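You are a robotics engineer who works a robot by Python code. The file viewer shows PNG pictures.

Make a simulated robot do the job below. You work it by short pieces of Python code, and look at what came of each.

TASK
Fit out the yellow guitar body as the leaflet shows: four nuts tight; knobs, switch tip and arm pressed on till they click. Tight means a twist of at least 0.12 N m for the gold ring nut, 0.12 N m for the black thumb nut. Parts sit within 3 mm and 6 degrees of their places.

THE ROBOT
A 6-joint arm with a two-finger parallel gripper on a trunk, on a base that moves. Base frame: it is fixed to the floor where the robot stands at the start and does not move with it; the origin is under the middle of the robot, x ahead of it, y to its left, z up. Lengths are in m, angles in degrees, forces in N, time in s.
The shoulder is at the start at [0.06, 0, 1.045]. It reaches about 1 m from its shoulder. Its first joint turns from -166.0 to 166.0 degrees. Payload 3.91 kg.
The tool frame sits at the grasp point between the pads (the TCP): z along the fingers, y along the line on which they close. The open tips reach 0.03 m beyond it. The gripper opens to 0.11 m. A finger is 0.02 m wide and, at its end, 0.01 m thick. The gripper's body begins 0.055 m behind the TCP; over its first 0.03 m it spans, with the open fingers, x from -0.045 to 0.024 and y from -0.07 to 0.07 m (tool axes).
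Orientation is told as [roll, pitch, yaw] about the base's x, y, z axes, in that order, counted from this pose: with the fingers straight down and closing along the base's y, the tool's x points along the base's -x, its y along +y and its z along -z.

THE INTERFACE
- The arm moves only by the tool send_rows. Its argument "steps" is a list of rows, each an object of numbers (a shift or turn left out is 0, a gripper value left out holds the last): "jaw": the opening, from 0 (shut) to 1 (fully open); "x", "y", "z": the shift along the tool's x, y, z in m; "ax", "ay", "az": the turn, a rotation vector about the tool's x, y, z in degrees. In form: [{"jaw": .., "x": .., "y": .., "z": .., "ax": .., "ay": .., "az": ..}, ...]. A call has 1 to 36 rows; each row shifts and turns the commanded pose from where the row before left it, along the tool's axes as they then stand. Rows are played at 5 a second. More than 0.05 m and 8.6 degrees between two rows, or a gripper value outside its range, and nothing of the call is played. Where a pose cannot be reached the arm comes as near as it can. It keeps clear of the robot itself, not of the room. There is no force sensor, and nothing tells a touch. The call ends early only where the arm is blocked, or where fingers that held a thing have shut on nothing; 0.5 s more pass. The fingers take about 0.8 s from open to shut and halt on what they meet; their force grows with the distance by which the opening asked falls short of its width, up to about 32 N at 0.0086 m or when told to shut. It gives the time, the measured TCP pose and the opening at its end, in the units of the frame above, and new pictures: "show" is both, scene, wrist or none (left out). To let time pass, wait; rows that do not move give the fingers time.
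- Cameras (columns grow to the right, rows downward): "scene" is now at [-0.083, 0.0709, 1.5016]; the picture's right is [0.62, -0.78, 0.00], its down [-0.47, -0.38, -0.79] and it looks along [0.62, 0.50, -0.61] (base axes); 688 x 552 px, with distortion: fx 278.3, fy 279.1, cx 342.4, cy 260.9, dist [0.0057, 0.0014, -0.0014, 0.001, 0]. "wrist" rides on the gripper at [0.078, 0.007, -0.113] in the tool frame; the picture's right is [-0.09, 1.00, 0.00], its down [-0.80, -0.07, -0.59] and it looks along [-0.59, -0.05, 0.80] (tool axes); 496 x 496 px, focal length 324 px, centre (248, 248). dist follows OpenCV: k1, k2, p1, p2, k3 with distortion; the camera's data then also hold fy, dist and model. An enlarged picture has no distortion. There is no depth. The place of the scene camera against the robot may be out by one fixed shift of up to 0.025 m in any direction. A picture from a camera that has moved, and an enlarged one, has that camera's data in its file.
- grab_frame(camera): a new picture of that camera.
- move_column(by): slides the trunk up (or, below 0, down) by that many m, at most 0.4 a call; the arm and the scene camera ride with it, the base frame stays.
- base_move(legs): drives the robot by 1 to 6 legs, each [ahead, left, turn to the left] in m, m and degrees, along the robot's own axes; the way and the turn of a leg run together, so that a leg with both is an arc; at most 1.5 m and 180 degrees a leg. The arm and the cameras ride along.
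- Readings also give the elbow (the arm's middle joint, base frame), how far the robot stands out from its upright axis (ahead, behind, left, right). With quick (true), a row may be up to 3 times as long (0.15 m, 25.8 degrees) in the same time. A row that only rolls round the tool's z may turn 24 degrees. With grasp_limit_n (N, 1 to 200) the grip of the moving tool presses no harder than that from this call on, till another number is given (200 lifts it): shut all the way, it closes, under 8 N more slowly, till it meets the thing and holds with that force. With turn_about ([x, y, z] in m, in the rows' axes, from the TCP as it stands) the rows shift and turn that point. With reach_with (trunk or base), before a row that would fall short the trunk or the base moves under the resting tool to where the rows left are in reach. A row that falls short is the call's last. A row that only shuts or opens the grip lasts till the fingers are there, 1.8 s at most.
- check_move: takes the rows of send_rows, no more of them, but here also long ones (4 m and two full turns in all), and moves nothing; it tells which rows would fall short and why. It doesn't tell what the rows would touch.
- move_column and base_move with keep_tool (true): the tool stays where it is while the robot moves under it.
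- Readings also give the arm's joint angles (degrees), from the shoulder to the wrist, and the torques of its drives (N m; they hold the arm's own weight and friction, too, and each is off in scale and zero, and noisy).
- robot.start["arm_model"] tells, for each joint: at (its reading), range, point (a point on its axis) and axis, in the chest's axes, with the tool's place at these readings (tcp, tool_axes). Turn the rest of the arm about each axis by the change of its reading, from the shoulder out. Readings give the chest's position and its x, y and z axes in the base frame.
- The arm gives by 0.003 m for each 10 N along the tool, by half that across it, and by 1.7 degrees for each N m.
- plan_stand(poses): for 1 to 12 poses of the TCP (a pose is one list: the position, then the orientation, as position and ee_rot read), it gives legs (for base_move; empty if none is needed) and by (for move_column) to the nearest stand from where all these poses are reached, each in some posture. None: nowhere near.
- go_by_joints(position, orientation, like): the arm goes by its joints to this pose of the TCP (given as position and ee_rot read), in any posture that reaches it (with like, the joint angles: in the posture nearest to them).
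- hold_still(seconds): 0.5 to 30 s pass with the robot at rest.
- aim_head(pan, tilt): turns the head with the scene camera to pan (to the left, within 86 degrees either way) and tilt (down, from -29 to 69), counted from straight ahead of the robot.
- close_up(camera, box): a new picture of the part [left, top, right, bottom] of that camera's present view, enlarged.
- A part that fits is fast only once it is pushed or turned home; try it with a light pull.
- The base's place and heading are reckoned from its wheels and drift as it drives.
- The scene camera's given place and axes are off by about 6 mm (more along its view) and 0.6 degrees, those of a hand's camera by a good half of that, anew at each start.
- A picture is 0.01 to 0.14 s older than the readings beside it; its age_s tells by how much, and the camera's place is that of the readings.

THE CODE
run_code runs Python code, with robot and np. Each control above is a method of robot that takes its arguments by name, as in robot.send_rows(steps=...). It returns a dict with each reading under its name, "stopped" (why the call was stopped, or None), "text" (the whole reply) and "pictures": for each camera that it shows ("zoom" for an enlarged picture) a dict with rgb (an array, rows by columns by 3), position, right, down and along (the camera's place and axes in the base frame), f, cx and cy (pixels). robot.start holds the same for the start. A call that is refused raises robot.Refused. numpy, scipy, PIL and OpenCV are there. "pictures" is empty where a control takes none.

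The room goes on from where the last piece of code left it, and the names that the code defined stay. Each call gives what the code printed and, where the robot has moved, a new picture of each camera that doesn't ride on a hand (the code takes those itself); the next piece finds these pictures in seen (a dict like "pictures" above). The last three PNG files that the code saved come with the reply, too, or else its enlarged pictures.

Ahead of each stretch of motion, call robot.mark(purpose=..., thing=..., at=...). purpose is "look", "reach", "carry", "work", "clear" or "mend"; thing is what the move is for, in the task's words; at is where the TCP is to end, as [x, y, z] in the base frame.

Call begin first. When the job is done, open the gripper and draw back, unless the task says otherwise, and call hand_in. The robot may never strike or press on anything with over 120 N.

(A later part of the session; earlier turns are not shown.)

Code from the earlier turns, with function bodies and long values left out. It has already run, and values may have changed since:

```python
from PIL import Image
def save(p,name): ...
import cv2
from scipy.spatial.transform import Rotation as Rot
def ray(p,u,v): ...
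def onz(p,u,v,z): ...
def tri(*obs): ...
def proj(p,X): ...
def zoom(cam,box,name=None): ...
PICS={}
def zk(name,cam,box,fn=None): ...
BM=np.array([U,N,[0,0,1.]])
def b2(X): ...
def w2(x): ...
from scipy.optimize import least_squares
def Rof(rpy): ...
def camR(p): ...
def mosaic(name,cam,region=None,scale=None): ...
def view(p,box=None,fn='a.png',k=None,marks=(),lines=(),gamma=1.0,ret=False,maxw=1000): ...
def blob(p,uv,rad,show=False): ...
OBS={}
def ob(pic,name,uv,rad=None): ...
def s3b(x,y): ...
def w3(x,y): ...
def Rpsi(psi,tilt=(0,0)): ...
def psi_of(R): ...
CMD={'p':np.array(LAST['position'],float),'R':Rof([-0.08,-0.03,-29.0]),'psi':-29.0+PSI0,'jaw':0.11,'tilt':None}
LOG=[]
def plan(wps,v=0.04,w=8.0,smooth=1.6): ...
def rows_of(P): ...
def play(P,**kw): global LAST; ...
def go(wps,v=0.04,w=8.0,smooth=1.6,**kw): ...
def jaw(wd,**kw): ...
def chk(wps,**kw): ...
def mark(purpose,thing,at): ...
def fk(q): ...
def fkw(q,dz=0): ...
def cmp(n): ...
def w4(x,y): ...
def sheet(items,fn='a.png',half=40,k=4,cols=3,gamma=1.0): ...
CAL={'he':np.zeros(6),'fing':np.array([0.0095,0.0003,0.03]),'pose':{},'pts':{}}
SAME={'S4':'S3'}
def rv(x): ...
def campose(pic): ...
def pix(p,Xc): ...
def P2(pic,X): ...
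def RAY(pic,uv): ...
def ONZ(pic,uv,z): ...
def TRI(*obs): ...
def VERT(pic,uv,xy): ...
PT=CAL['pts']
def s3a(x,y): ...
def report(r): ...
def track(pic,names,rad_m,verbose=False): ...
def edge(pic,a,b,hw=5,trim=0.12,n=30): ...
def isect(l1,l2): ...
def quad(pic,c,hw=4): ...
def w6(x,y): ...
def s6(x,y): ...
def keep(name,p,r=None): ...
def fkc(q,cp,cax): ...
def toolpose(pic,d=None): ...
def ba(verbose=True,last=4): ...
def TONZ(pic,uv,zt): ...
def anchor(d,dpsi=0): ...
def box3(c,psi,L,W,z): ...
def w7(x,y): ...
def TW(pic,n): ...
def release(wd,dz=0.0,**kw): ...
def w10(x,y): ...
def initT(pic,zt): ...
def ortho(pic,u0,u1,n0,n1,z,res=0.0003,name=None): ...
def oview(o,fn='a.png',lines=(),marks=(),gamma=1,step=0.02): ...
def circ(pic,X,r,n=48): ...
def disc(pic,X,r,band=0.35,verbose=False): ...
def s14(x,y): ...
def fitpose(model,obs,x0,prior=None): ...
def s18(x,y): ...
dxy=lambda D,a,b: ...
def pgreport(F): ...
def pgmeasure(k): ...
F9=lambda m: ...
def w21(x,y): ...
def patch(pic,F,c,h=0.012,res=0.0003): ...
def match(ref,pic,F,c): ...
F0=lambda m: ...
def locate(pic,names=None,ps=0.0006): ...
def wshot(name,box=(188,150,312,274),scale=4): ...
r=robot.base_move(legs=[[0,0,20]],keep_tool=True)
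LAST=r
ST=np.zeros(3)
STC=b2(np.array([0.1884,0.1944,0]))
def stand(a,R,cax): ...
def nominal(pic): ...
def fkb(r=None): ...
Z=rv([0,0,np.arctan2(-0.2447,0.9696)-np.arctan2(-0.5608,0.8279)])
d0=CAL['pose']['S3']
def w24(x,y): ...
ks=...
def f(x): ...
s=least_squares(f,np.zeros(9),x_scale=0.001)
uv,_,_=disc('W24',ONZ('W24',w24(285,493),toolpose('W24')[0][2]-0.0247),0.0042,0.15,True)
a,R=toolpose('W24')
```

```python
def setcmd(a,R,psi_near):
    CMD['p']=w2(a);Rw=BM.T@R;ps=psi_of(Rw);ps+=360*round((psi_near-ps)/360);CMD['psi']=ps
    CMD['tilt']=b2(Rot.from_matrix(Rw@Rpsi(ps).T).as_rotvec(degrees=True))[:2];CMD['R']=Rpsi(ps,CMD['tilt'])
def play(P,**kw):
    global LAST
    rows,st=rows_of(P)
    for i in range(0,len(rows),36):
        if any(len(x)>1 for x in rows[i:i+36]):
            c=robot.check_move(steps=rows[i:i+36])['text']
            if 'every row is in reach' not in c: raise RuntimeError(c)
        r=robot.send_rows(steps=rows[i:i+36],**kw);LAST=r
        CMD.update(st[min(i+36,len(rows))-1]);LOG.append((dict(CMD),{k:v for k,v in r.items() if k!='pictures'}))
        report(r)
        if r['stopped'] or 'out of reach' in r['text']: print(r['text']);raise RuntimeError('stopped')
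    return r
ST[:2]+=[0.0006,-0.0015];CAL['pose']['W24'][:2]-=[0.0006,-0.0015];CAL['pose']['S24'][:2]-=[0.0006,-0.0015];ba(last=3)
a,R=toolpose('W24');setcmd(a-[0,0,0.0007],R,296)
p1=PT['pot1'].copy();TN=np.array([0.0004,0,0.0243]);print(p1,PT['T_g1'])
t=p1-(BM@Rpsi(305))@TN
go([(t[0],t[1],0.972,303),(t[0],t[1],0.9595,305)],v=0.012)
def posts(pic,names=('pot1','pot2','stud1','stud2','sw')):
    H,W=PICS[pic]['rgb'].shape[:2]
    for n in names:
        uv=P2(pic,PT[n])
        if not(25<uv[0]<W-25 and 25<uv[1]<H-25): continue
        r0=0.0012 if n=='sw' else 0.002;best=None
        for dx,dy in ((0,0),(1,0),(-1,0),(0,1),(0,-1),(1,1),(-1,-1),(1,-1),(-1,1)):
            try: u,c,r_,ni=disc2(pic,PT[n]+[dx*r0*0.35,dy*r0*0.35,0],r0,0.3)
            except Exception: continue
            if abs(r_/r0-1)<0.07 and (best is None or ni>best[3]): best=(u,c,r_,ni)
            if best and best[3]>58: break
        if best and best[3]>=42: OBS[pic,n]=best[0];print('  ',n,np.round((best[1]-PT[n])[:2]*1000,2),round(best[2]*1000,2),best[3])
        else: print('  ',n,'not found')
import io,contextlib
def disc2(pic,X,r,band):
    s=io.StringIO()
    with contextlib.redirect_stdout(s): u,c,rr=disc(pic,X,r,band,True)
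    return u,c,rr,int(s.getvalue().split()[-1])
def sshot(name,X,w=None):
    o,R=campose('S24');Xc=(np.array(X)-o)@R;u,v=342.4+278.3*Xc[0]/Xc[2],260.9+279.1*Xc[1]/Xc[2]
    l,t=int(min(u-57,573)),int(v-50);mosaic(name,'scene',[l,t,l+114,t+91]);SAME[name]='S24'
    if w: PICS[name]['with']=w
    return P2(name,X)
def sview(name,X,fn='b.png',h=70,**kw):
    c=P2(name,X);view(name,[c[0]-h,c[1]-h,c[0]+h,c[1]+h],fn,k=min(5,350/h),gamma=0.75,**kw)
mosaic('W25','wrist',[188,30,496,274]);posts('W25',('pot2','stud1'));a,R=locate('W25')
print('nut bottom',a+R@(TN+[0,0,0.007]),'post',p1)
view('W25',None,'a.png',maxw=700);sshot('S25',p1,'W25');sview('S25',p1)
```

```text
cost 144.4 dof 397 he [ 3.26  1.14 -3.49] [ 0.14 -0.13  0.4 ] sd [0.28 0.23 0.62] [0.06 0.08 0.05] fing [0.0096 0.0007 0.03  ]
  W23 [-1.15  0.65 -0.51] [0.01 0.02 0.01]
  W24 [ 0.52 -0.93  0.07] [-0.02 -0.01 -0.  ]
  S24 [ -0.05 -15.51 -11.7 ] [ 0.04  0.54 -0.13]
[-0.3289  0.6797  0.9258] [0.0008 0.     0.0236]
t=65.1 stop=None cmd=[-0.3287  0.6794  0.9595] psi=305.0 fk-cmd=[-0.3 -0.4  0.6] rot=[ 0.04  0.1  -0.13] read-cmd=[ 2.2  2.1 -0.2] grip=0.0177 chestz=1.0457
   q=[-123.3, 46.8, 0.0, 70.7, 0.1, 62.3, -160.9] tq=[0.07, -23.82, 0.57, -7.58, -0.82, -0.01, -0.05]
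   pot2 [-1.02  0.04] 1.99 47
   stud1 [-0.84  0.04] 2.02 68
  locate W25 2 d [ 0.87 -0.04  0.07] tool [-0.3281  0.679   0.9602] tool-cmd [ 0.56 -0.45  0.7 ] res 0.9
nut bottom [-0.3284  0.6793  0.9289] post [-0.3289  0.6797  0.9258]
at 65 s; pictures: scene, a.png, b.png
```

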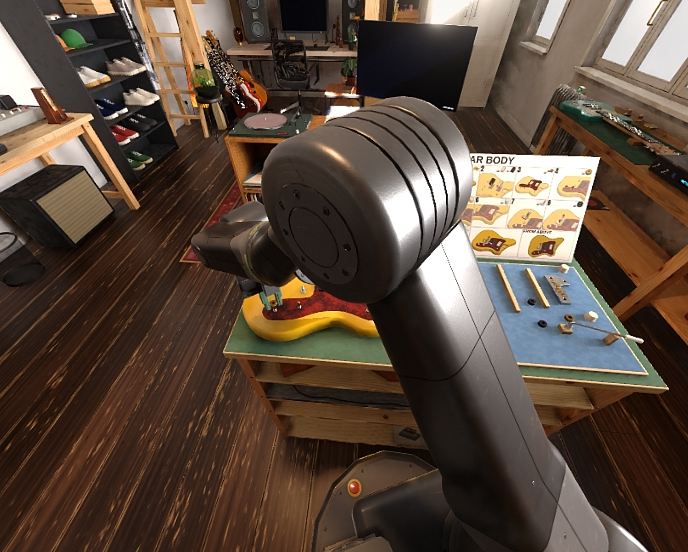

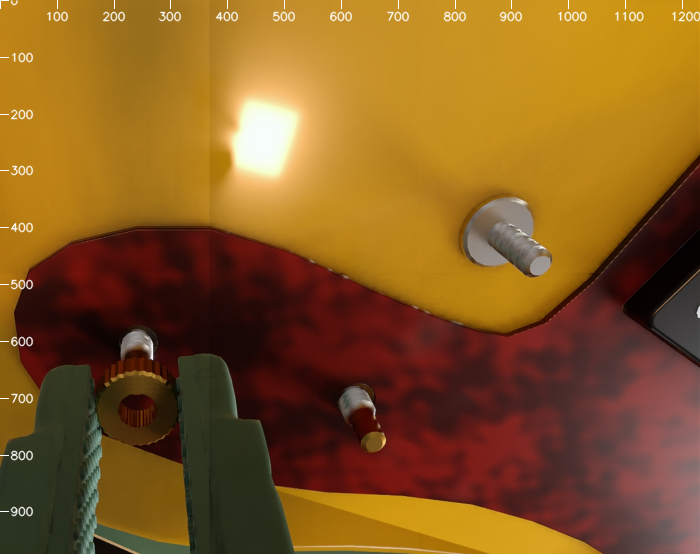

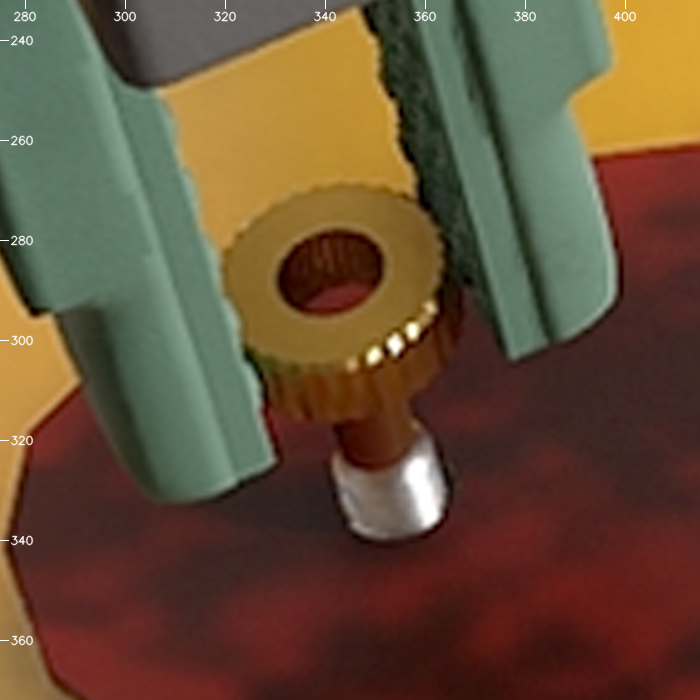

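```python
c0=b2(CMD['p'])
go([(c0[0]-0.0005,c0[1]+0.0004,0.955),(None,None,0.9395)],v=0.006)
def nutstate(k,post,others,zt=0.0243,rh=0.0043,show=True,box=(0,30,496,274)):
    w=f'W{k}';mosaic(w,'wrist',list(box));posts(w,others);a,R=locate(w)
    uv,c,r_=disc(w,a+R@[0,0,zt],rh,0.3,True);T=TONZ(w,uv,zt);print('  nut in tool',T,'nut top',c,'post-nut',np.round((PT[post]-c)[:2]*1000,2),'z if on axis',VERT(w,uv,PT[post]),'post in tool',np.round((PT[post]-a)@R*1000,2))
    if show:
        A=view(w,[uv[0]-170,uv[1]-170,uv[0]+170,uv[1]+170],k=1.5,gamma=0.75,ret=True)
        cc=sshot(f'S{k}',PT[post]-[0,0,0.01],w);B=view(f'S{k}',[cc[0]-60,cc[1]-60,cc[0]+60,cc[1]+60],k=4.25,gamma=0.75,ret=True)
        Image.fromarray(np.hstack([A[:505,:505],B[:505,:505]])).save('a.png')
    return a,R
a,R=nutstate(26,'pot1',('pot1','pot2','stud1'),box=(188,30,496,274))
```

```text
t=66.9 stop=None cmd=[-0.3292  0.6798  0.9395] psi=305.0 fk-cmd=[-0.7  0.1  0.8] rot=[-0.04  0.01 -0.13] read-cmd=[ 2.3  2.4 -0.9] grip=0.0171 chestz=1.0457
   q=[-123.3, 48.5, 0.0, 71.2, 0.1, 60.2, -160.9] tq=[-1.9, -25.84, 0.49, -8.9, -0.74, -0.17, -0.02]
   pot1 [-0.72 -0.26] 1.99 68
   pot2 [-0.72 -0.15] 1.98 51
   stud1 [-0.66 -0.13] 2.02 72
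  locate W26 3 d [ 0.76  0.14 -0.14] tool [-0.3291  0.68    0.9402] tool-cmd [0.09 0.22 0.69] res 0.5
W26 shift mm [ 0.33 -0.54] r 4.28 inl 58
  nut in tool [-0.0006 -0.      0.0243] nut top [-0.3288  0.6795  0.9159] post-nut [-0.14  0.27] z if on axis (np.float64(0.9164), np.float64(0.01)) post in tool [-0.34 -0.01 14.44]
at 67 s; pictures: scene, a.png
```

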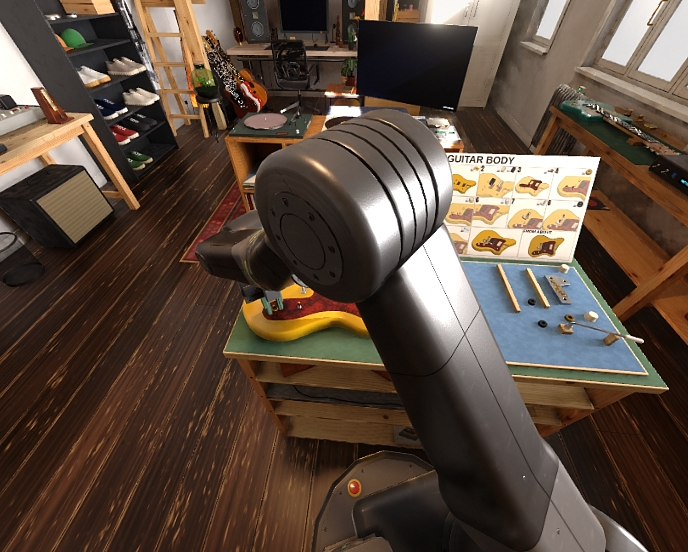

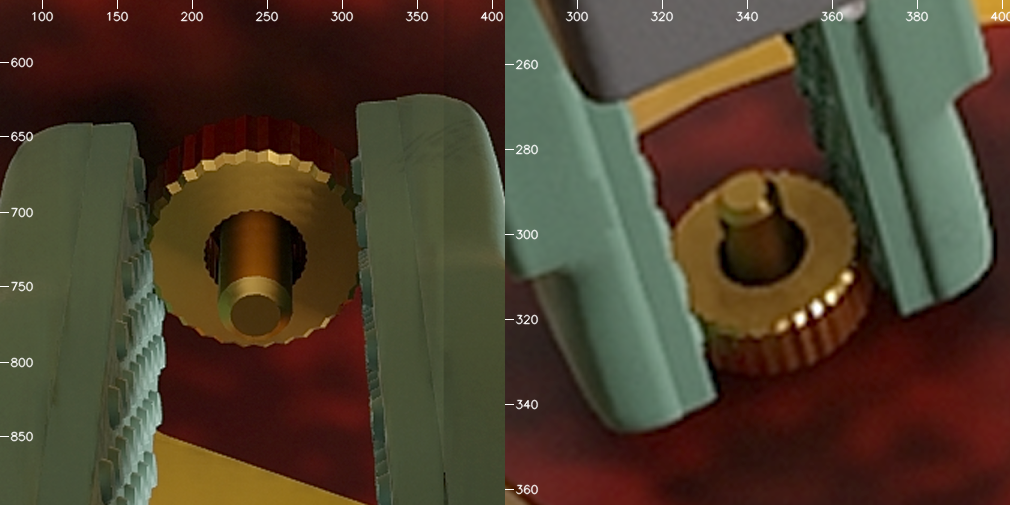

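```python
def turn(deg,dz=0,dxy=(0,0),w=21,**kw):
    c0=b2(CMD['p']);return go([(c0[0]+dxy[0],c0[1]+dxy[1],c0[2]+dz,CMD['psi']+deg)],w=w,smooth=1.2,**kw)
mark('work','gold ring nut',(p1[0],p1[1],0.9355))
try: turn(-165,-0.0008)
except robot.Refused as e: print('refused',e)
else: a,R=nutstate(27,'pot1',('pot1','pot2','stud1'),box=(0,100,330,274))
```

```text
t=69.3 stop=None cmd=[-0.3292  0.6798  0.9387] psi=140.0 fk-cmd=[ 0.2 -0.3  0.5] rot=[-0.28 -0.04 -0.13] read-cmd=[ 2.7  2.1 -0.5] grip=0.0171 chestz=1.0457
   q=[-123.2, 48.6, 0.0, 71.2, 0.3, 60.3, 3.9] tq=[-0.71, -24.25, 0.31, -7.69, -0.97, -0.08, -0.06]
   pot1 [-0.04 -0.34] 1.98 66
   pot2 [-0.28 -0.53] 1.99 68
   stud1 [-0.13 -0.76] 2.01 66
  locate W27 3 d [0.24 0.17 0.5 ] tool [-0.3287  0.6797  0.9397] tool-cmd [ 0.48 -0.1   1.03] res 0.7
W27 shift mm [-0.44  0.39] r 4.24 inl 58
  nut in tool [-0.0006 -0.      0.0243] nut top [-0.3291  0.68    0.9154] post-nut [ 0.2  -0.24] z if on axis (np.float64(0.916), np.float64(0.03)) post in tool [-0.24  0.07 13.98]
at 69 s; pictures: scene, a.png
```

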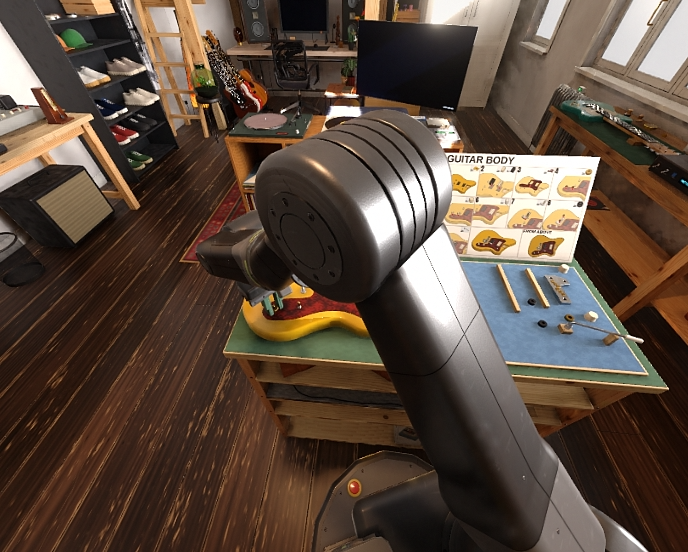

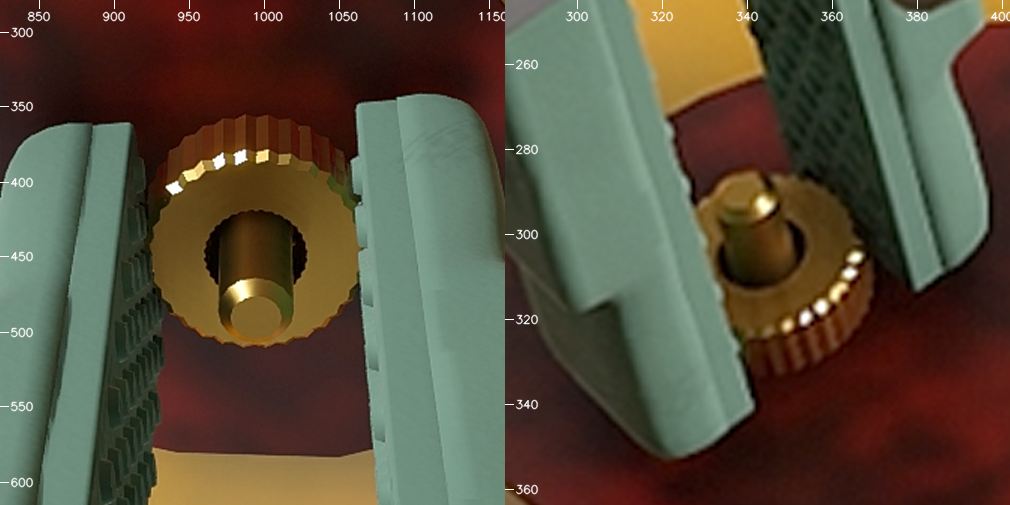

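```python
def depth(w,post,zt=0.0243,rh=0.0043):
    a,R=toolpose(w);X=ONZ(w,OBS[w,post],PT[post][2]);uv=disc(w,a+R@[-0.0004,0,zt],rh,0.3)[0];o,d=RAY(w,uv);t=(X[:2]-o[:2])@d[:2]/(d[:2]@d[:2]);return round(1000*(X[2]-(o+t*d)[2]),2)
turn(-162,-0.0005)
a,R=nutstate(28,'pot1',('pot1','pot2','stud1'),box=(188,150,436,274))
print([depth(w,'pot1') for w in('W26','W27','W28')])
ba(last=6);print(PT['pot1'],PT['pot2'],PT['stud1'])
zp=PT['pg_sw'][2];M={};o=[]
for u in np.arange(0.11,0.25,0.01):
    for n in np.arange(0.715,0.80,0.01):
        for ref,pic,s in (('W10','S24',0.6),('W10','W24',1.0),('W10','W27',1.0),('W10','W26',1.0)):
            uv=match(ref,pic,F0,(u,n,zp))
            if uv is not None: M[(u,n)]=np.array([u,n,zp]);o.append((pic,(u,n),uv,s))
print(len(o),[x[0] for x in o])
if len(o)>5:
    Fp=fitpose(M,o,np.r_[F0(np.mean(list(M.values()),0)),0,0,0],prior=np.array([1,1,1,0.001,0.001,1]));print(Fp(PT['pg_p1']),Fp(PT['pg_p2']))
```

```text
t=71.4 stop=None cmd=[-0.3292  0.6798  0.9382] psi=-22.0 fk-cmd=[-0.7  0.1  1.2] rot=[-0.03  0.02 -0.04] read-cmd=[2.1 1.6 0.5] grip=0.0171 chestz=1.0457
   q=[-123.3, 48.6, 0.0, 71.2, 0.1, 60.1, 166.0] tq=[-0.06, -24.86, -0.01, -7.2, -1.0, -0.14, -0.08]
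   pot1 [-0.53 -0.09] 1.99 59
   stud1 [ 0.05 -0.33] 2.03 70
  locate W28 2 d [ 0.38  0.2  -0.01] tool [-0.3295  0.6801  0.9394] tool-cmd [-0.28  0.25  1.22] res 2.0
W28 shift mm [ 0.52 -0.26] r 4.28 inl 57
  nut in tool [-0.0006 -0.      0.0243] nut top [-0.329   0.6798  0.9151] post-nut [ 0.05 -0.04] z if on axis (np.float64(0.915), np.float64(0.01)) post in tool [-0.64 -0.08 13.67]
[np.float64(9.41), np.float64(9.8), np.float64(10.4)]
cost 160.1 dof 417 he [ 3.17  1.28 -3.51] [ 0.18 -0.1   0.39] sd [0.24 0.21 0.6 ] [0.06 0.07 0.04] fing [0.0096 0.0007 0.03  ]
  W24 [ 0.2  -0.97  0.01] [-0.01 -0.   -0.02]
  S24 [ -0.15 -15.65 -11.44] [ 0.03  0.53 -0.12]
  W25 [ 0.51 -0.08  0.05] [-0.   -0.01  0.  ]
  W26 [ 0.36  0.13 -0.18] [ 0.01 -0.01 -0.04]
  W27 [0.03 0.13 0.38] [ 0.01 -0.01  0.03]
  W28 [-0.    0.12 -0.03] [-0.03  0.03  0.08]
[-0.3292  0.6797  0.9255] [-0.2711  0.6944  0.9255] [-0.2708  0.7454  0.9266]
47 ['S24', 'S24', 'S24', 'W24', 'S24', 'W24', 'S24', 'W27', 'S24', 'S24', 'W24', 'S24', 'W24', 'S24', 'W27', 'S24', 'W27', 'W24', 'S24', 'S24', 'W26', 'S24', 'W24', 'W27', 'W26', 'S24', 'S24', 'W24', 'W26', 'S24', 'W24', 'W26', 'S24', 'W24', 'W26', 'S24', 'W24', 'W26', 'S24', 'W24', 'W26', 'S24', 'W24', 'S24', 'W24', 'S24', 'W24']
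res [ 0.3  0.6  0.2  0.4 -0.2  0.7 -1.4  0.8  0.5  0.8 -1.   0.   0.2  0.9
  1.3  0.5 -2.   0.3 -0.1 -1.3 -0.9 -4.1 -0.3  1.1 -1.6  1.4  0.6  1.
 -0.7 -2.5 -0.2 -0.7  0.6  4.9 -1.5  0.4 -1.5  0.9  0.3  0.6  0.2  0.3
  0.9  0.6  1.9  0.7 -1.1  0.3 -1.  -0.5 -0.2  0.4  0.3  0.5  0.3  0.9
 -0.7 -0.3  0.7  0.6  1.6  1.3  1.2  0.4  0.1  0.4  0.4  0.3  1.  -0.7
  0.5  0.5  0.8  0.4  1.4 -0.5  0.6  0.5  0.2 -0.   1.  -0.4  0.4  0.3
 -0.5 -0.9  0.9  0.5  0.6  0.3  0.8  0.6 -0.2  0.   0.   0.   0.  -0.2
  0.5 -0. ] rot [-0.01  0.03 -0.06] sd [0.03 0.03 0.05 0.06 0.05 0.05]
[-0.3294  0.6806  0.9049] [-0.2712  0.6954  0.9049]
at 71 s; pictures: scene, a.png
```

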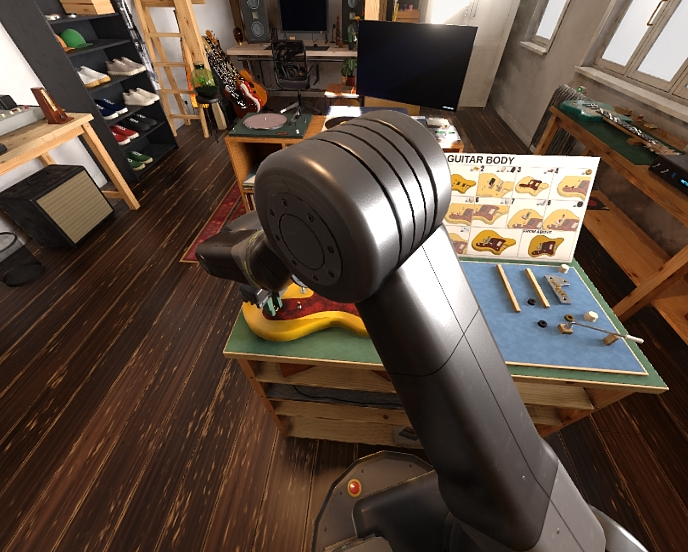

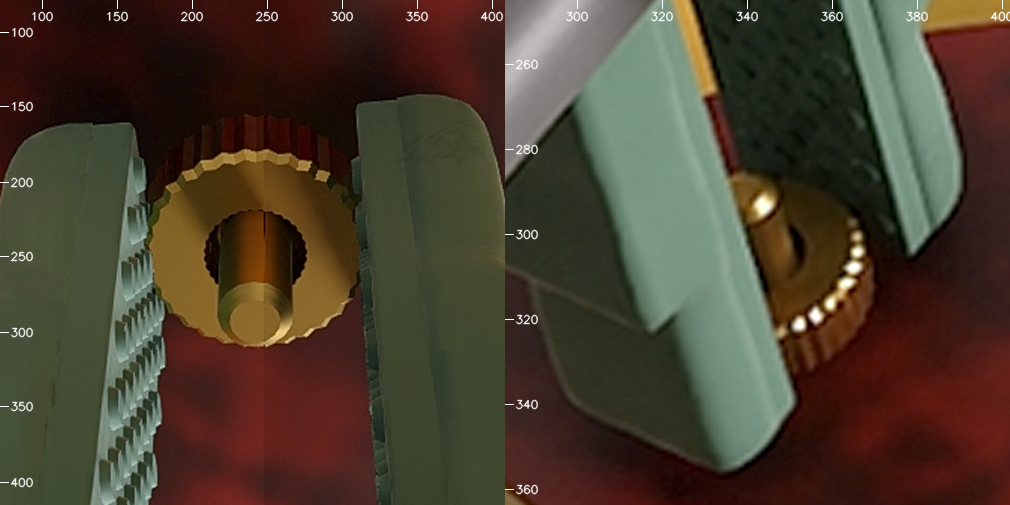

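```python
def state(): return np.r_[b2(CMD['p']),CMD['psi'],CMD['jaw'],CMD['tilt']]
def rewind(deg,wd=0.026,d=(0,0,0),close=False,**kw):
    s=state();s[4]=wd;j=CMD['jaw'];CMD['jaw']=wd;c0=s[:3]
    P=plan([(c0[0]+d[0],c0[1]+d[1],c0[2]+d[2],s[3]+deg)],w=23,smooth=1.0);CMD['jaw']=j
    L=[s]+list(P)
    if close: e=P[-1].copy();e[4]=0;L.append(e)
    return play(np.array(L),**kw)
rewind(330)
a,R=nutstate(29,'pot1',('pot1','pot2','stud1'),box=(188,150,436,274));print(depth('W29','pot1'))
```

```text
t=75.6 stop=None cmd=[-0.3292  0.6798  0.9382] psi=308.0 fk-cmd=[-0.5 -1.1  1.4] rot=[-0.13 -0.28  0.22] read-cmd=[2.6 0.8 0.6] grip=0.0257 chestz=1.0457
   q=[-123.4, 48.6, 0.0, 71.2, 0.0, 60.4, -164.1] tq=[-0.27, -24.38, 0.36, -7.01, -0.88, -0.11, -0.02]
   pot1 [-0.21 -0.31] 1.99 62
   pot2 [-0.29 -0.22] 2.0 52
  locate W29 2 d [0.21 0.29 0.05] tool [-0.3294  0.679   0.9396] tool-cmd [-0.27 -0.83  1.4 ] res 0.4
W29 shift mm [0.09 0.82] r 4.26 inl 58
  nut in tool [0.0006 0.0006 0.0243] nut top [-0.3292  0.6797  0.9153] post-nut [ 0.02 -0.04] z if on axis (np.float64(0.9152), np.float64(0.01)) post in tool [ 0.49  0.59 14.06]
10.38
at 76 s; pictures: scene, a.png
```

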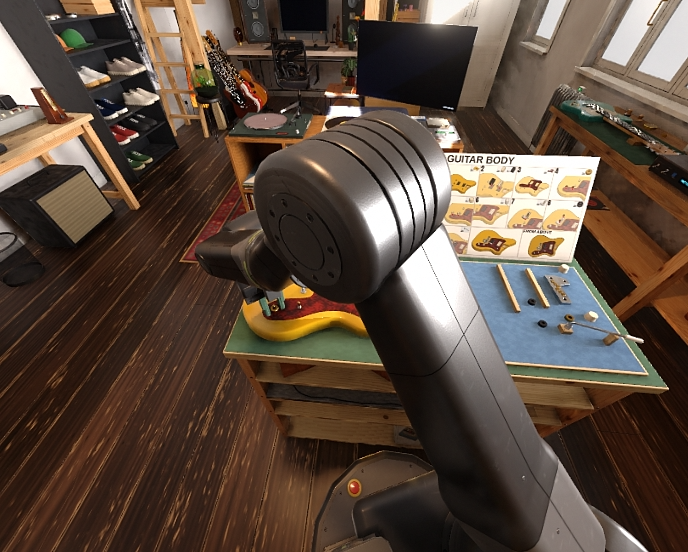

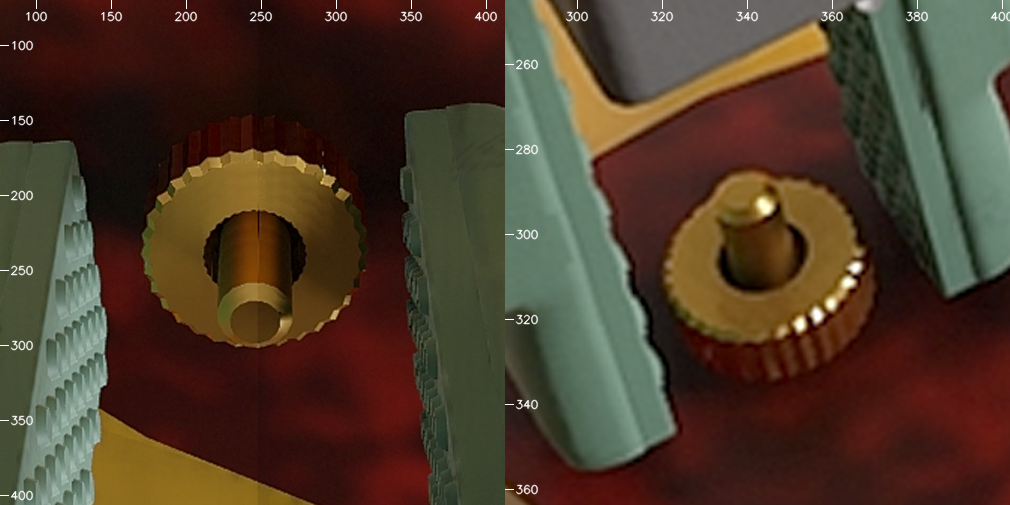

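```python
def phase(w,zt=0.0243,rh=0.0043,ro=0.0089):
    a,R=toolpose(w);uv,c,_=disc(w,a+R@[0,0,zt],rh,0.3);t=np.linspace(0,2*np.pi,720,endpoint=False);rs=np.linspace(ro-0.0003,ro+0.0003,5)
    G=c+(np.c_[np.cos(t),np.sin(t),0*t]@R.T)[:,None,:]*rs[None,:,None];p=P2(w,G).astype(np.float32)
    v=cv2.remap(PICS[w]['rgb'],p[...,0],p[...,1],cv2.INTER_LINEAR).astype(float)[...,1].mean(1)
    m=(np.abs(t-np.pi)<0.95)&(np.abs(t-np.pi)>0.3)
    from scipy.ndimage import gaussian_filter1d as gf
    v=(v-gf(v,14,mode='wrap'))*m;Fq=np.fft.rfft(v);k=20+np.abs(Fq[20:50]).argmax();return k,round(np.degrees(np.angle(Fq[k]*np.exp(1j*k*np.pi)))/k,1)
def stroke(deg=-330,pitch=0.001,dxy=(0,0),dz0=0,**kw):
    s=state();L=[]
    if any(dxy) or dz0: s[:3]+=[dxy[0],dxy[1],dz0];s[4]=0;L.append(s.copy())
    s[4]=0;L.append(s.copy());old=dict(CMD);CMD.update(p=w2(s[:3]),jaw=0)
    P=plan([(s[0],s[1],s[2]+pitch*deg/360,s[3]+deg)],w=21,smooth=1.2);CMD.update(old)
    return play(np.array(L+list(P)),**kw)
print([phase(w) for w in('W26','W27','W28','W29')])
stroke()
a,R=nutstate(30,'pot1',('pot1','stud1'),box=(188,150,436,274),show=False);print(depth('W30','pot1'),phase('W30'))
if abs(LAST['joint torques'][6]+0.08)<0.13:
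    rewind(330,d=(0,0.0003,0))
    a,R=nutstate(31,'pot1',('pot1','pot2'),box=(188,150,436,274),show=False);print(depth('W31','pot1'),phase('W31'))
    stroke()
    a,R=nutstate(32,'pot1',('pot1','stud1'),box=(188,150,436,274));print(depth('W32','pot1'),phase('W32'))
```

```text
[(np.int64(30), np.float64(0.3)), (np.int64(31), np.float64(-0.3)), (np.int64(31), np.float64(1.4)), (np.int64(30), np.float64(-3.4))]
t=80.3 stop=None cmd=[-0.3292  0.6798  0.9373] psi=-22.0 fk-cmd=[-1.  -0.1  1.2] rot=[-0.22 -0.08 -0.28] read-cmd=[1.4 2.  1.1] grip=0.0172 chestz=1.0458
   q=[-123.3, 48.8, 0.0, 71.0, 0.2, 60.3, 166.2] tq=[-1.63, -22.67, 0.63, -6.63, -0.51, 0.06, -0.2]
   pot1 [-0.55 -0.16] 1.99 64
   stud1 [-0.3  -0.44] 2.03 65
  locate W30 2 d [0.34 0.3  0.22] tool [-0.3299  0.6801  0.9387] tool-cmd [-0.71  0.24  1.4 ] res 1.2
W30 shift mm [ 0.38 -0.09] r 4.25 inl 52
  nut in tool [-0.0004  0.0001  0.0243] nut top [-0.3295  0.6799  0.9144] post-nut [ 0.27 -0.16] z if on axis (np.float64(0.9139), np.float64(0.01)) post in tool [-0.72 -0.02 13.14]
11.48 (np.int64(31), np.float64(1.4))
t=84.5 stop=None cmd=[-0.3292  0.6801  0.9373] psi=308.0 fk-cmd=[-0.  -0.1  0.5] rot=[-0.27 -0.18  0.22] read-cmd=[ 2.4  1.1 -1.1] grip=0.026 chestz=1.0457
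   q=[-123.2, 48.8, 0.0, 71.1, 0.2, 60.3, -164.4] tq=[0.09, -24.24, 0.32, -7.77, -0.97, 0.04, -0.07]
   pot1 [-0.13 -0.04] 1.99 64
   pot2 [-0.11  0.06] 2.01 54
  locate W31 2 d [ 0.16 -0.05 -0.1 ] tool [-0.329   0.68    0.9377] tool-cmd [ 0.15 -0.15  0.43] res 0.3
W31 shift mm [-0.04 -0.49] r 4.29 inl 55
  nut in tool [-0.0004 -0.0003  0.0243] nut top [-0.329   0.6794  0.9134] post-nut [-0.23  0.35] z if on axis (np.float64(0.9141), np.float64(0.01)) post in tool [-0.02 -0.3  12.17]
11.47 (np.int64(30), np.float64(-4.0))
t=89.2 stop=None cmd=[-0.3292  0.6801  0.9364] psi=-22.0 fk-cmd=[-0.2 -0.3  0.7] rot=[-0.01 -0.1  -0.38] read-cmd=[3.4 2.5 0.1] grip=0.0172 chestz=1.0457
   q=[-123.3, 48.8, 0.0, 71.3, 0.0, 59.9, 166.4] tq=[-0.9, -22.26, 0.35, -6.48, -0.5, 0.28, -0.1]
   pot1 [-0.17  0.16] 2.0 60
   stud1 [0.14 0.09] 2.04 69
  locate W32 2 d [ 0.14 -0.13 -0.08] tool [-0.3292  0.6797  0.937 ] tool-cmd [-0.03 -0.44  0.65] res 0.9
W32 shift mm [0.02 0.02] r 4.27 inl 56
  nut in tool [-0.      0.      0.0243] nut top [-0.3292  0.6797  0.9127] post-nut [-0.06  0.02] z if on axis (np.float64(0.9128), np.float64(0.01)) post in tool [ 0.04  0.02 11.47]
12.54 (np.int64(31), np.float64(2.1))
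at 89 s; pictures: scene, a.png
```

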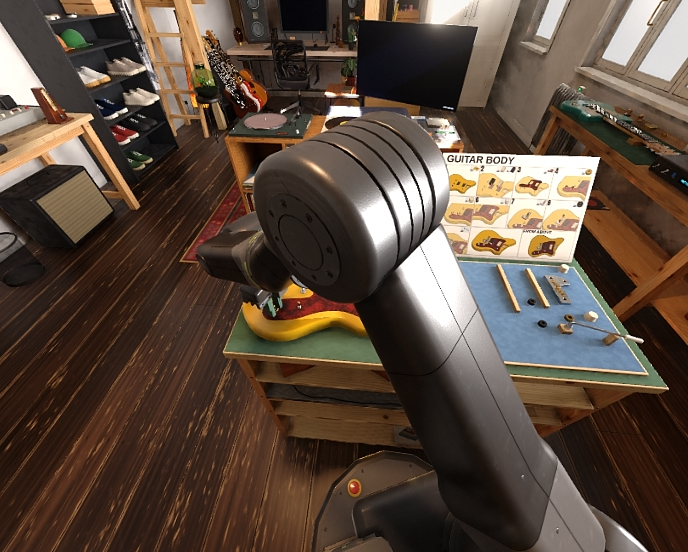

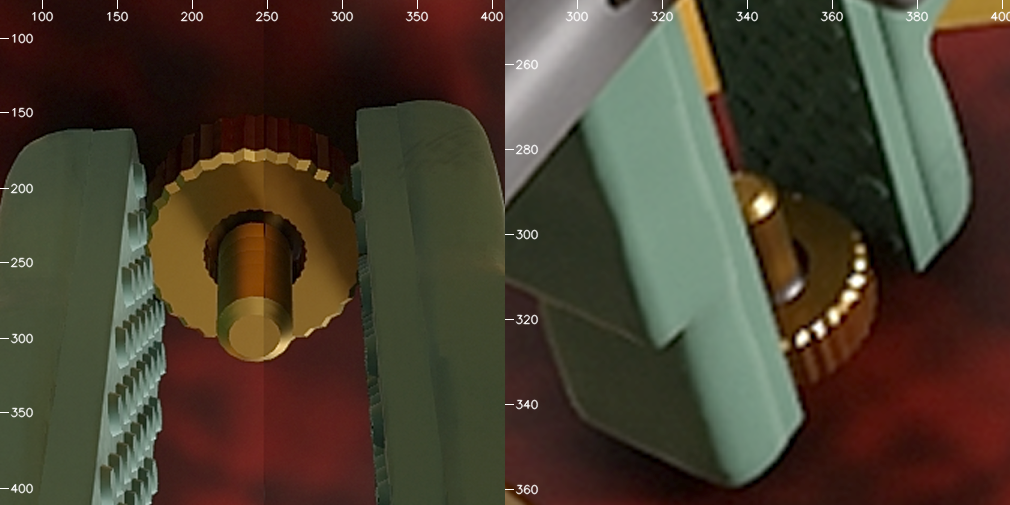

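```python
print('free tq7',np.mean([r['joint torques'][6] for c,r in LOG]),np.std([r['joint torques'][6] for c,r in LOG]))
def quickdepth(k,post,**kw):
    w=f'W{k}';wshot(w)
    with contextlib.redirect_stdout(io.StringIO()): posts(w,(post,));a,R=locate(w)
    d=depth(w,post,**kw);print(f'  [{k}] depth',d,'post in tool',np.round((PT[post]-a)@R*1000,2),'tool-post',np.round((a-PT[post])*1000,2));return d
def strip(names,fn='a.png',box=(130,130,360,360),k=1.5):
    ims=[view(n,box,k=k,gamma=0.7,ret=True) for n in names]
    while len(ims)>3 and len(ims)%3: ims.append(0*ims[0])
    Image.fromarray(np.vstack([np.hstack(ims[i:i+3]) for i in range(0,len(ims),3)])).save(fn)
rewind(330);quickdepth(33,'pot1')
stroke(-230,0.0012,grasp_limit_n=12);quickdepth(34,'pot1')
if abs(LAST['joint torques'][6]+0.09)<0.13:
    turn(-100,-0.0003);quickdepth(35,'pot1')
strip([n for n in('W33','W34','W35') if n in PICS])
```

```text
free tq7 -0.0953125 0.0509892375286197
t=93.3 stop=None cmd=[-0.3292  0.6801  0.9364] psi=308.0 fk-cmd=[-0.3 -0.5  0.2] rot=[ 0.05 -0.04  0.02] read-cmd=[ 2.2  2.3 -1.8] grip=0.0262 chestz=1.0457
   q=[-123.3, 48.8, 0.0, 71.4, 0.0, 59.7, -164.0] tq=[0.4, -24.41, 0.26, -7.2, -0.84, -0.08, -0.09]
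  [33] depth 12.68 post in tool [ 0.05 -0.06 11.08] tool-post [ 0.07 -0.01 11.08]
t=97.7 stop=None cmd=[-0.3292  0.6801  0.9356] psi=78.0 fk-cmd=[-0.5  0.3  0.7] rot=[ 0.2  -0.13 -0.18] read-cmd=[ 0.9  1.4 -0.5] grip=0.0173 chestz=1.0457
   q=[-123.3, 48.9, 0.0, 71.3, -0.2, 59.7, 66.3] tq=[0.63, -24.05, 0.2, -7.93, -1.21, -0.28, -0.21]
  [34] depth 13.17 post in tool [-0.18 -0.05 10.34] tool-post [-0.11 -0.2  10.33]
t=99.6 stop=None cmd=[-0.3292  0.6801  0.9353] psi=-22.0 fk-cmd=[-1.   0.3  0.6] rot=[ 0.21  0.2  -0.28] read-cmd=[ 0.3  1.6 -0.5] grip=0.0175 chestz=1.0457
   q=[-123.3, 48.8, 0.0, 71.5, 0.0, 59.3, 166.3] tq=[-0.45, -22.67, -0.01, -4.67, -0.32, 0.68, -0.09]
  [35] depth 13.32 post in tool [-1.22  0.04 10.36] tool-post [-1.11  0.39 10.36]
at 100 s; pictures: scene, a.png
```

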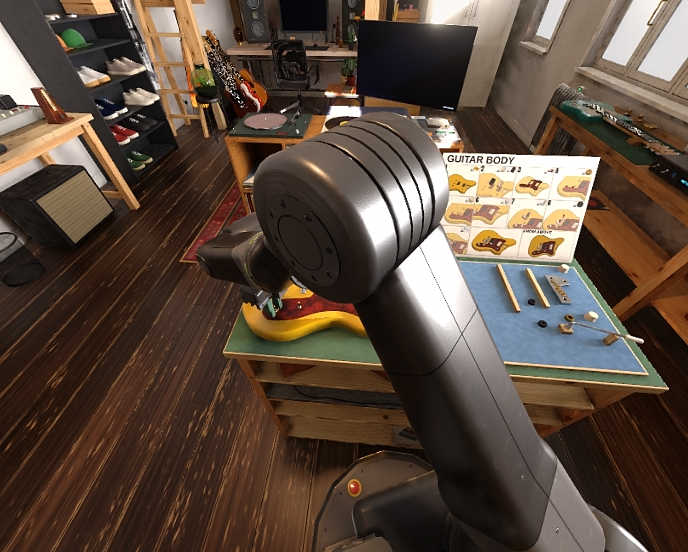

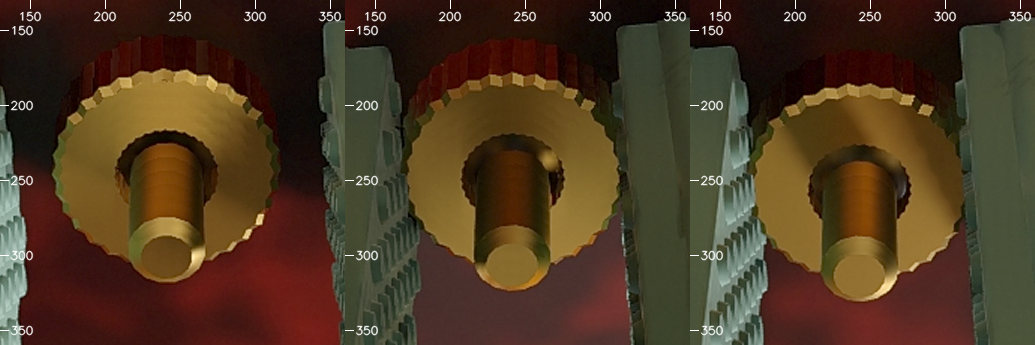

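```python
def unwrap(w,z,rh=0.0043,r0=0.0035,r1=0.0102,zt=0.0243):
    a,R=toolpose(w);uv,c,_=disc(w,a+R@[0,0,zt],rh,0.3);t=np.radians(np.arange(0,360,1/3));rs=np.linspace(r1,r0,100)
    G=c+np.c_[np.cos(t),np.sin(t),0*t][None]*rs[:,None,None];p=P2(w,G).astype(np.float32)
    im=cv2.remap(PICS[w]['rgb'],p[...,0],p[...,1],cv2.INTER_CUBIC);im=np.ascontiguousarray((255*(im/255.)**0.6).astype(np.uint8))
    for d in range(0,360,30): cv2.line(im,(d*3,0),(d*3,30),(255,255,255))
    cv2.putText(im,w,(2,95),0,0.45,(0,255,255));return im
Image.fromarray(np.vstack([unwrap(w,0) for w in('W22','W26','W29','W31','W32','W33','W34','W35')])).save('a.png')
```

```text
at 100 s; pictures: a.png
```

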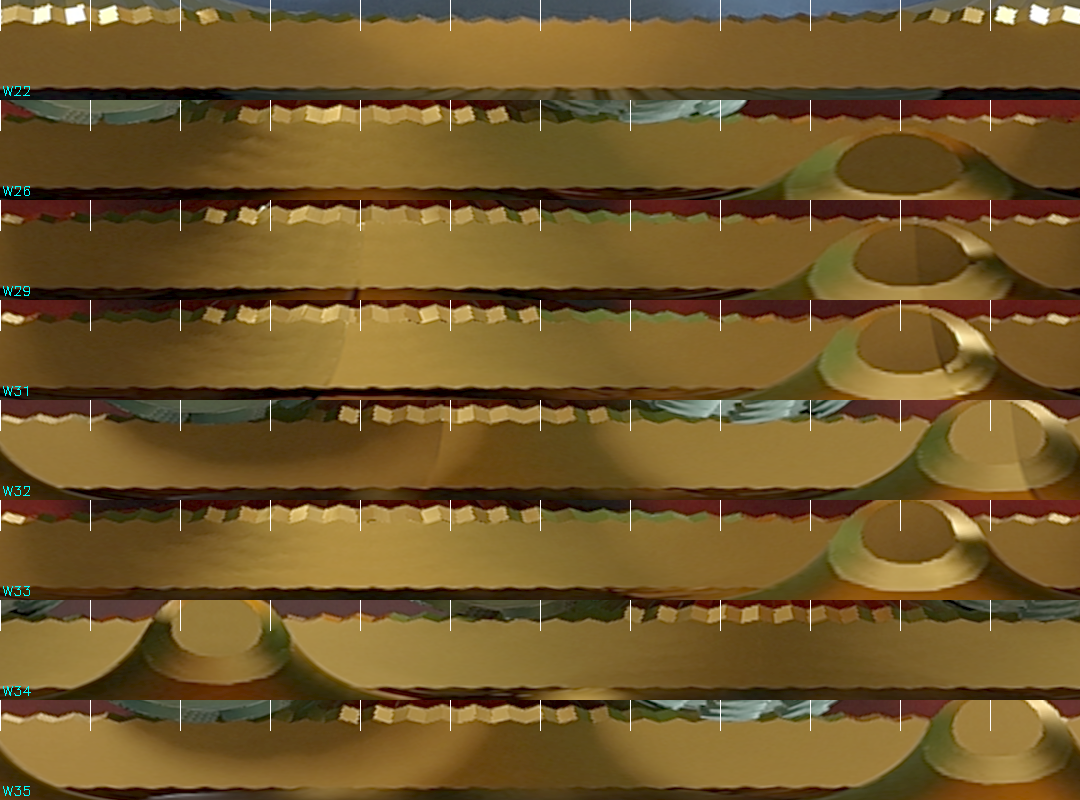

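```python
from scipy.ndimage import gaussian_filter1d as gf, median_filter
def wphase(w,k=35,zt=0.0243,rh=0.0043,ro=0.0088,spec=False):
    a,R=toolpose(w);uv,c,_=disc(w,a+R@[0,0,zt],rh,0.3);t=np.radians(np.arange(0,360,0.5));rs=np.linspace(ro-0.0009,ro+0.0006,61)
    G=c+np.c_[np.cos(t),np.sin(t),0*t][:,None]*rs[None,:,None];p=P2(w,G).astype(np.float32)
    v=cv2.remap(PICS[w]['rgb'],p[...,0],p[...,1],cv2.INTER_CUBIC).astype(float)
    d=np.linalg.norm(v-v[:,:6].mean(1,keepdims=True),axis=2);th=np.maximum(0.35*d.max(1,keepdims=True),6);r=rs[(d>th).argmax(1)]
    r=np.clip(r-median_filter(r,41,mode='wrap'),-2e-4,2e-4);Fq=np.fft.rfft(r)/360
    if spec: return 25+np.argsort(-np.abs(Fq[25:50]))[:3]
    return round(float((-np.degrees(np.angle(Fq[k]))/k)%(360/k)),1),round(float(abs(Fq[k])*1000),3)
print(wphase('W33',spec=True),wphase('W22',spec=True))
for w in('W26','W27','W28','W29','W30','W31','W32','W33','W34','W35'):
    ph=wphase(w);ps=psi_of(BM.T@toolpose(w)[1]);print(w,'world',ph,'in hand',round((ph[0]-ps)%(360/35),1))
```

```text
[32 34 31] [32 28 29]
W26 world (2.3, 0.008) in hand 6.0
W27 world (0.3, 0.022) in hand 4.4
W28 world (8.2, 0.008) in hand 9.6
W29 world (9.9, 0.02) in hand 10.3
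W30 world (5.1, 0.008) in hand 6.7
W31 world (10.0, 0.011) in hand 0.1
W32 world (5.2, 0.012) in hand 7.0
W33 world (1.1, 0.019) in hand 1.7
W34 world (6.5, 0.021) in hand 0.7
W35 world (4.8, 0.01) in hand 6.5
at 100 s; pictures: none, as the robot has not moved
```

```python
def kn(ws,k=32,**kw):
    for w in ws:
        ph=wphase(w,k,**kw);ps=psi_of(BM.T@toolpose(w)[1]);print(w,'world',ph,'in hand',round((ph[0]-ps)%(360/k),1))
kn(('W26','W27','W28','W29','W30','W31','W32','W33','W34','W35'))
```

```text
W26 world (0.5, 0.095) in hand 10.7
W27 world (4.7, 0.104) in hand 11.0
W28 world (0.7, 0.093) in hand 0.2
W29 world (0.4, 0.092) in hand 7.2
W30 world (0.2, 0.11) in hand 11.2
W31 world (0.1, 0.092) in hand 6.9
W32 world (0.5, 0.089) in hand 0.3
W33 world (0.4, 0.086) in hand 7.4
W34 world (5.6, 0.092) in hand 6.5
W35 world (1.0, 0.097) in hand 0.8
at 100 s; pictures: none, as the robot has not moved
```

```python
rewind(66,d=(0.0003,-0.0002,0.0002));quickdepth(36,'pot1')
stroke(-62,0.0,grasp_limit_n=26);quickdepth(37,'pot1')
kn(('W35','W36','W37'));strip(['W36','W37'])
```

```text
t=101.5 stop=None cmd=[-0.3289  0.6799  0.9355] psi=44.0 fk-cmd=[-0.8 -0.4 -0. ] rot=[-0.02  0.02 -0.03] read-cmd=[ 1.4  1.7 -1.4] grip=0.0261 chestz=1.0457
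   q=[-123.3, 48.9, 0.0, 71.4, 0.1, 59.6, 100.0] tq=[-0.42, -23.92, 0.01, -7.43, -0.86, -0.08, -0.16]
  [36] depth 13.09 post in tool [-0.7   0.01  9.75] tool-post [-0.49 -0.49  9.75]
t=103.5 stop=None cmd=[-0.3289  0.6799  0.9355] psi=-18.0 fk-cmd=[-0.9  0.6  0.2] rot=[ 0.06 -0.16 -0.13] read-cmd=[ 1.5  2.3 -1.3] grip=0.0173 chestz=1.0458
   q=[-123.3, 49.0, 0.0, 71.2, -0.1, 59.8, 162.2] tq=[-0.28, -22.9, 0.49, -6.31, -0.76, -0.08, -0.26]
  [37] depth 13.24 post in tool [-0.65 -0.03 10.3 ] tool-post [-0.64  0.22 10.3 ]
W35 world (1.0, 0.097) in hand 0.8
W36 world (1.0, 0.107) in hand 2.0
W37 world (5.3, 0.103) in hand 0.9
at 103 s; pictures: scene, a.png
```

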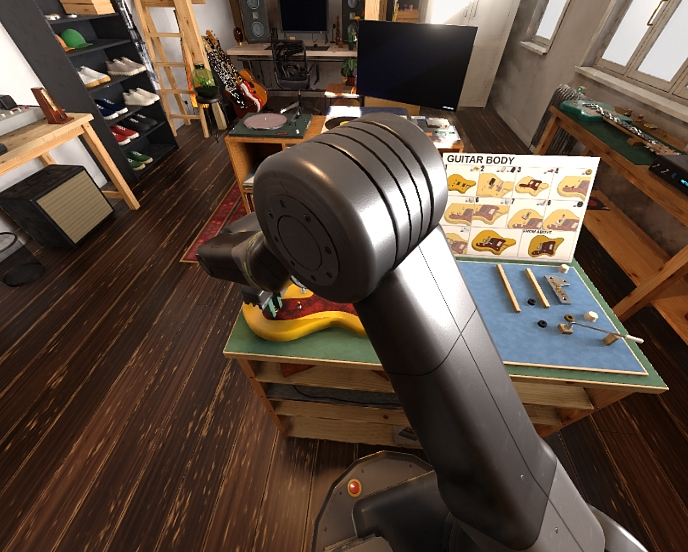

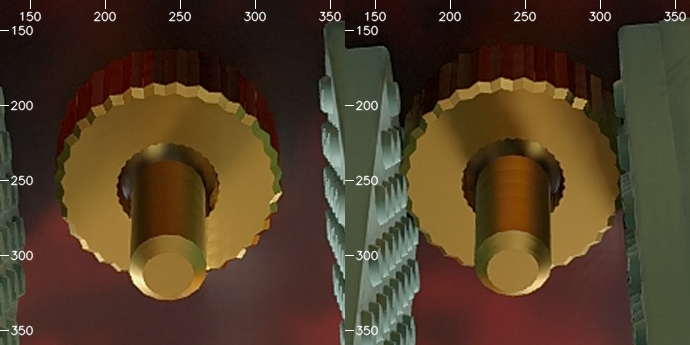

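```python
turn(-5,w=2.5);quickdepth(38,'pot1');kn(('W37','W38'))
```

```text
t=104.5 stop=None cmd=[-0.3289  0.6799  0.9355] psi=-23.0 fk-cmd=[ 0.  -0.1 -0.4] rot=[ 0.05 -0.17 -0.13] read-cmd=[ 2.2  2.8 -1.4] grip=0.017 chestz=1.0457
   q=[-123.3, 48.9, 0.0, 71.5, -0.1, 59.6, 167.2] tq=[-1.19, -23.98, 0.15, -6.51, -0.82, 0.28, -0.17]
  [38] depth 13.08 post in tool [0.26 0.05 9.5 ] tool-post [ 0.19 -0.16  9.5 ]
W37 world (5.3, 0.103) in hand 0.9
W38 world (5.9, 0.091) in hand 6.5
at 104 s; pictures: scene, 392_zoom.png
```

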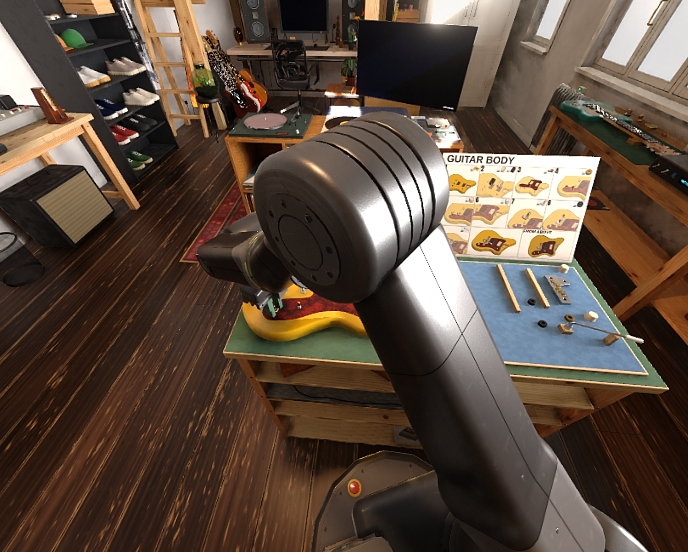

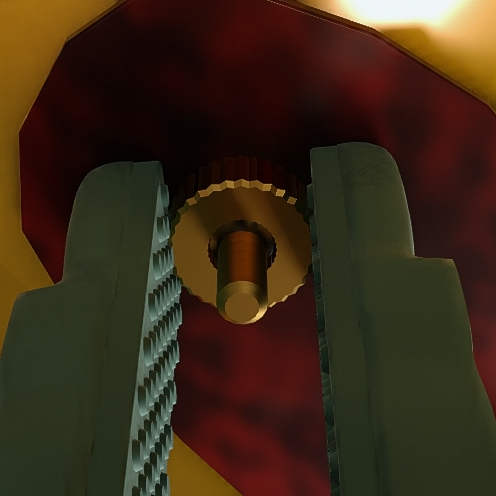

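```python
ZT=PT['gold1'][2]-0.007
ob('S3','knob1',s3b(684,208),18);ob('S3','knob2',s3b(546,36),15)
ob('S21','blk2',(452*1.328,236*1.328),6.5);X=ONZ('S21',OBS['S21','blk2'],PT['blk1'][2]);PT['blk2']=X;print('blk2',X)
view('S24t',None,'b.png')
o=ortho('W3',0.28,0.53,0.6,0.94,PT['gold2'][2],0.0004)
def fingers(c,psi,wd,th=0.012):
    t=np.radians(psi);e2=np.array([-np.sin(t),np.cos(t)]);return [box3(np.array(c[:2])+s*(wd/2+th/2)*e2,psi,0.02,th,0) for s in(1,-1)]
oview(o,lines=fingers(PT['gold2'],205,0.03),marks=[PT['gold2'],X],gamma=0.8)
```

```text
blk2 [0.33   0.7792 0.8776]
at 104 s; pictures: b.png, a.png
```

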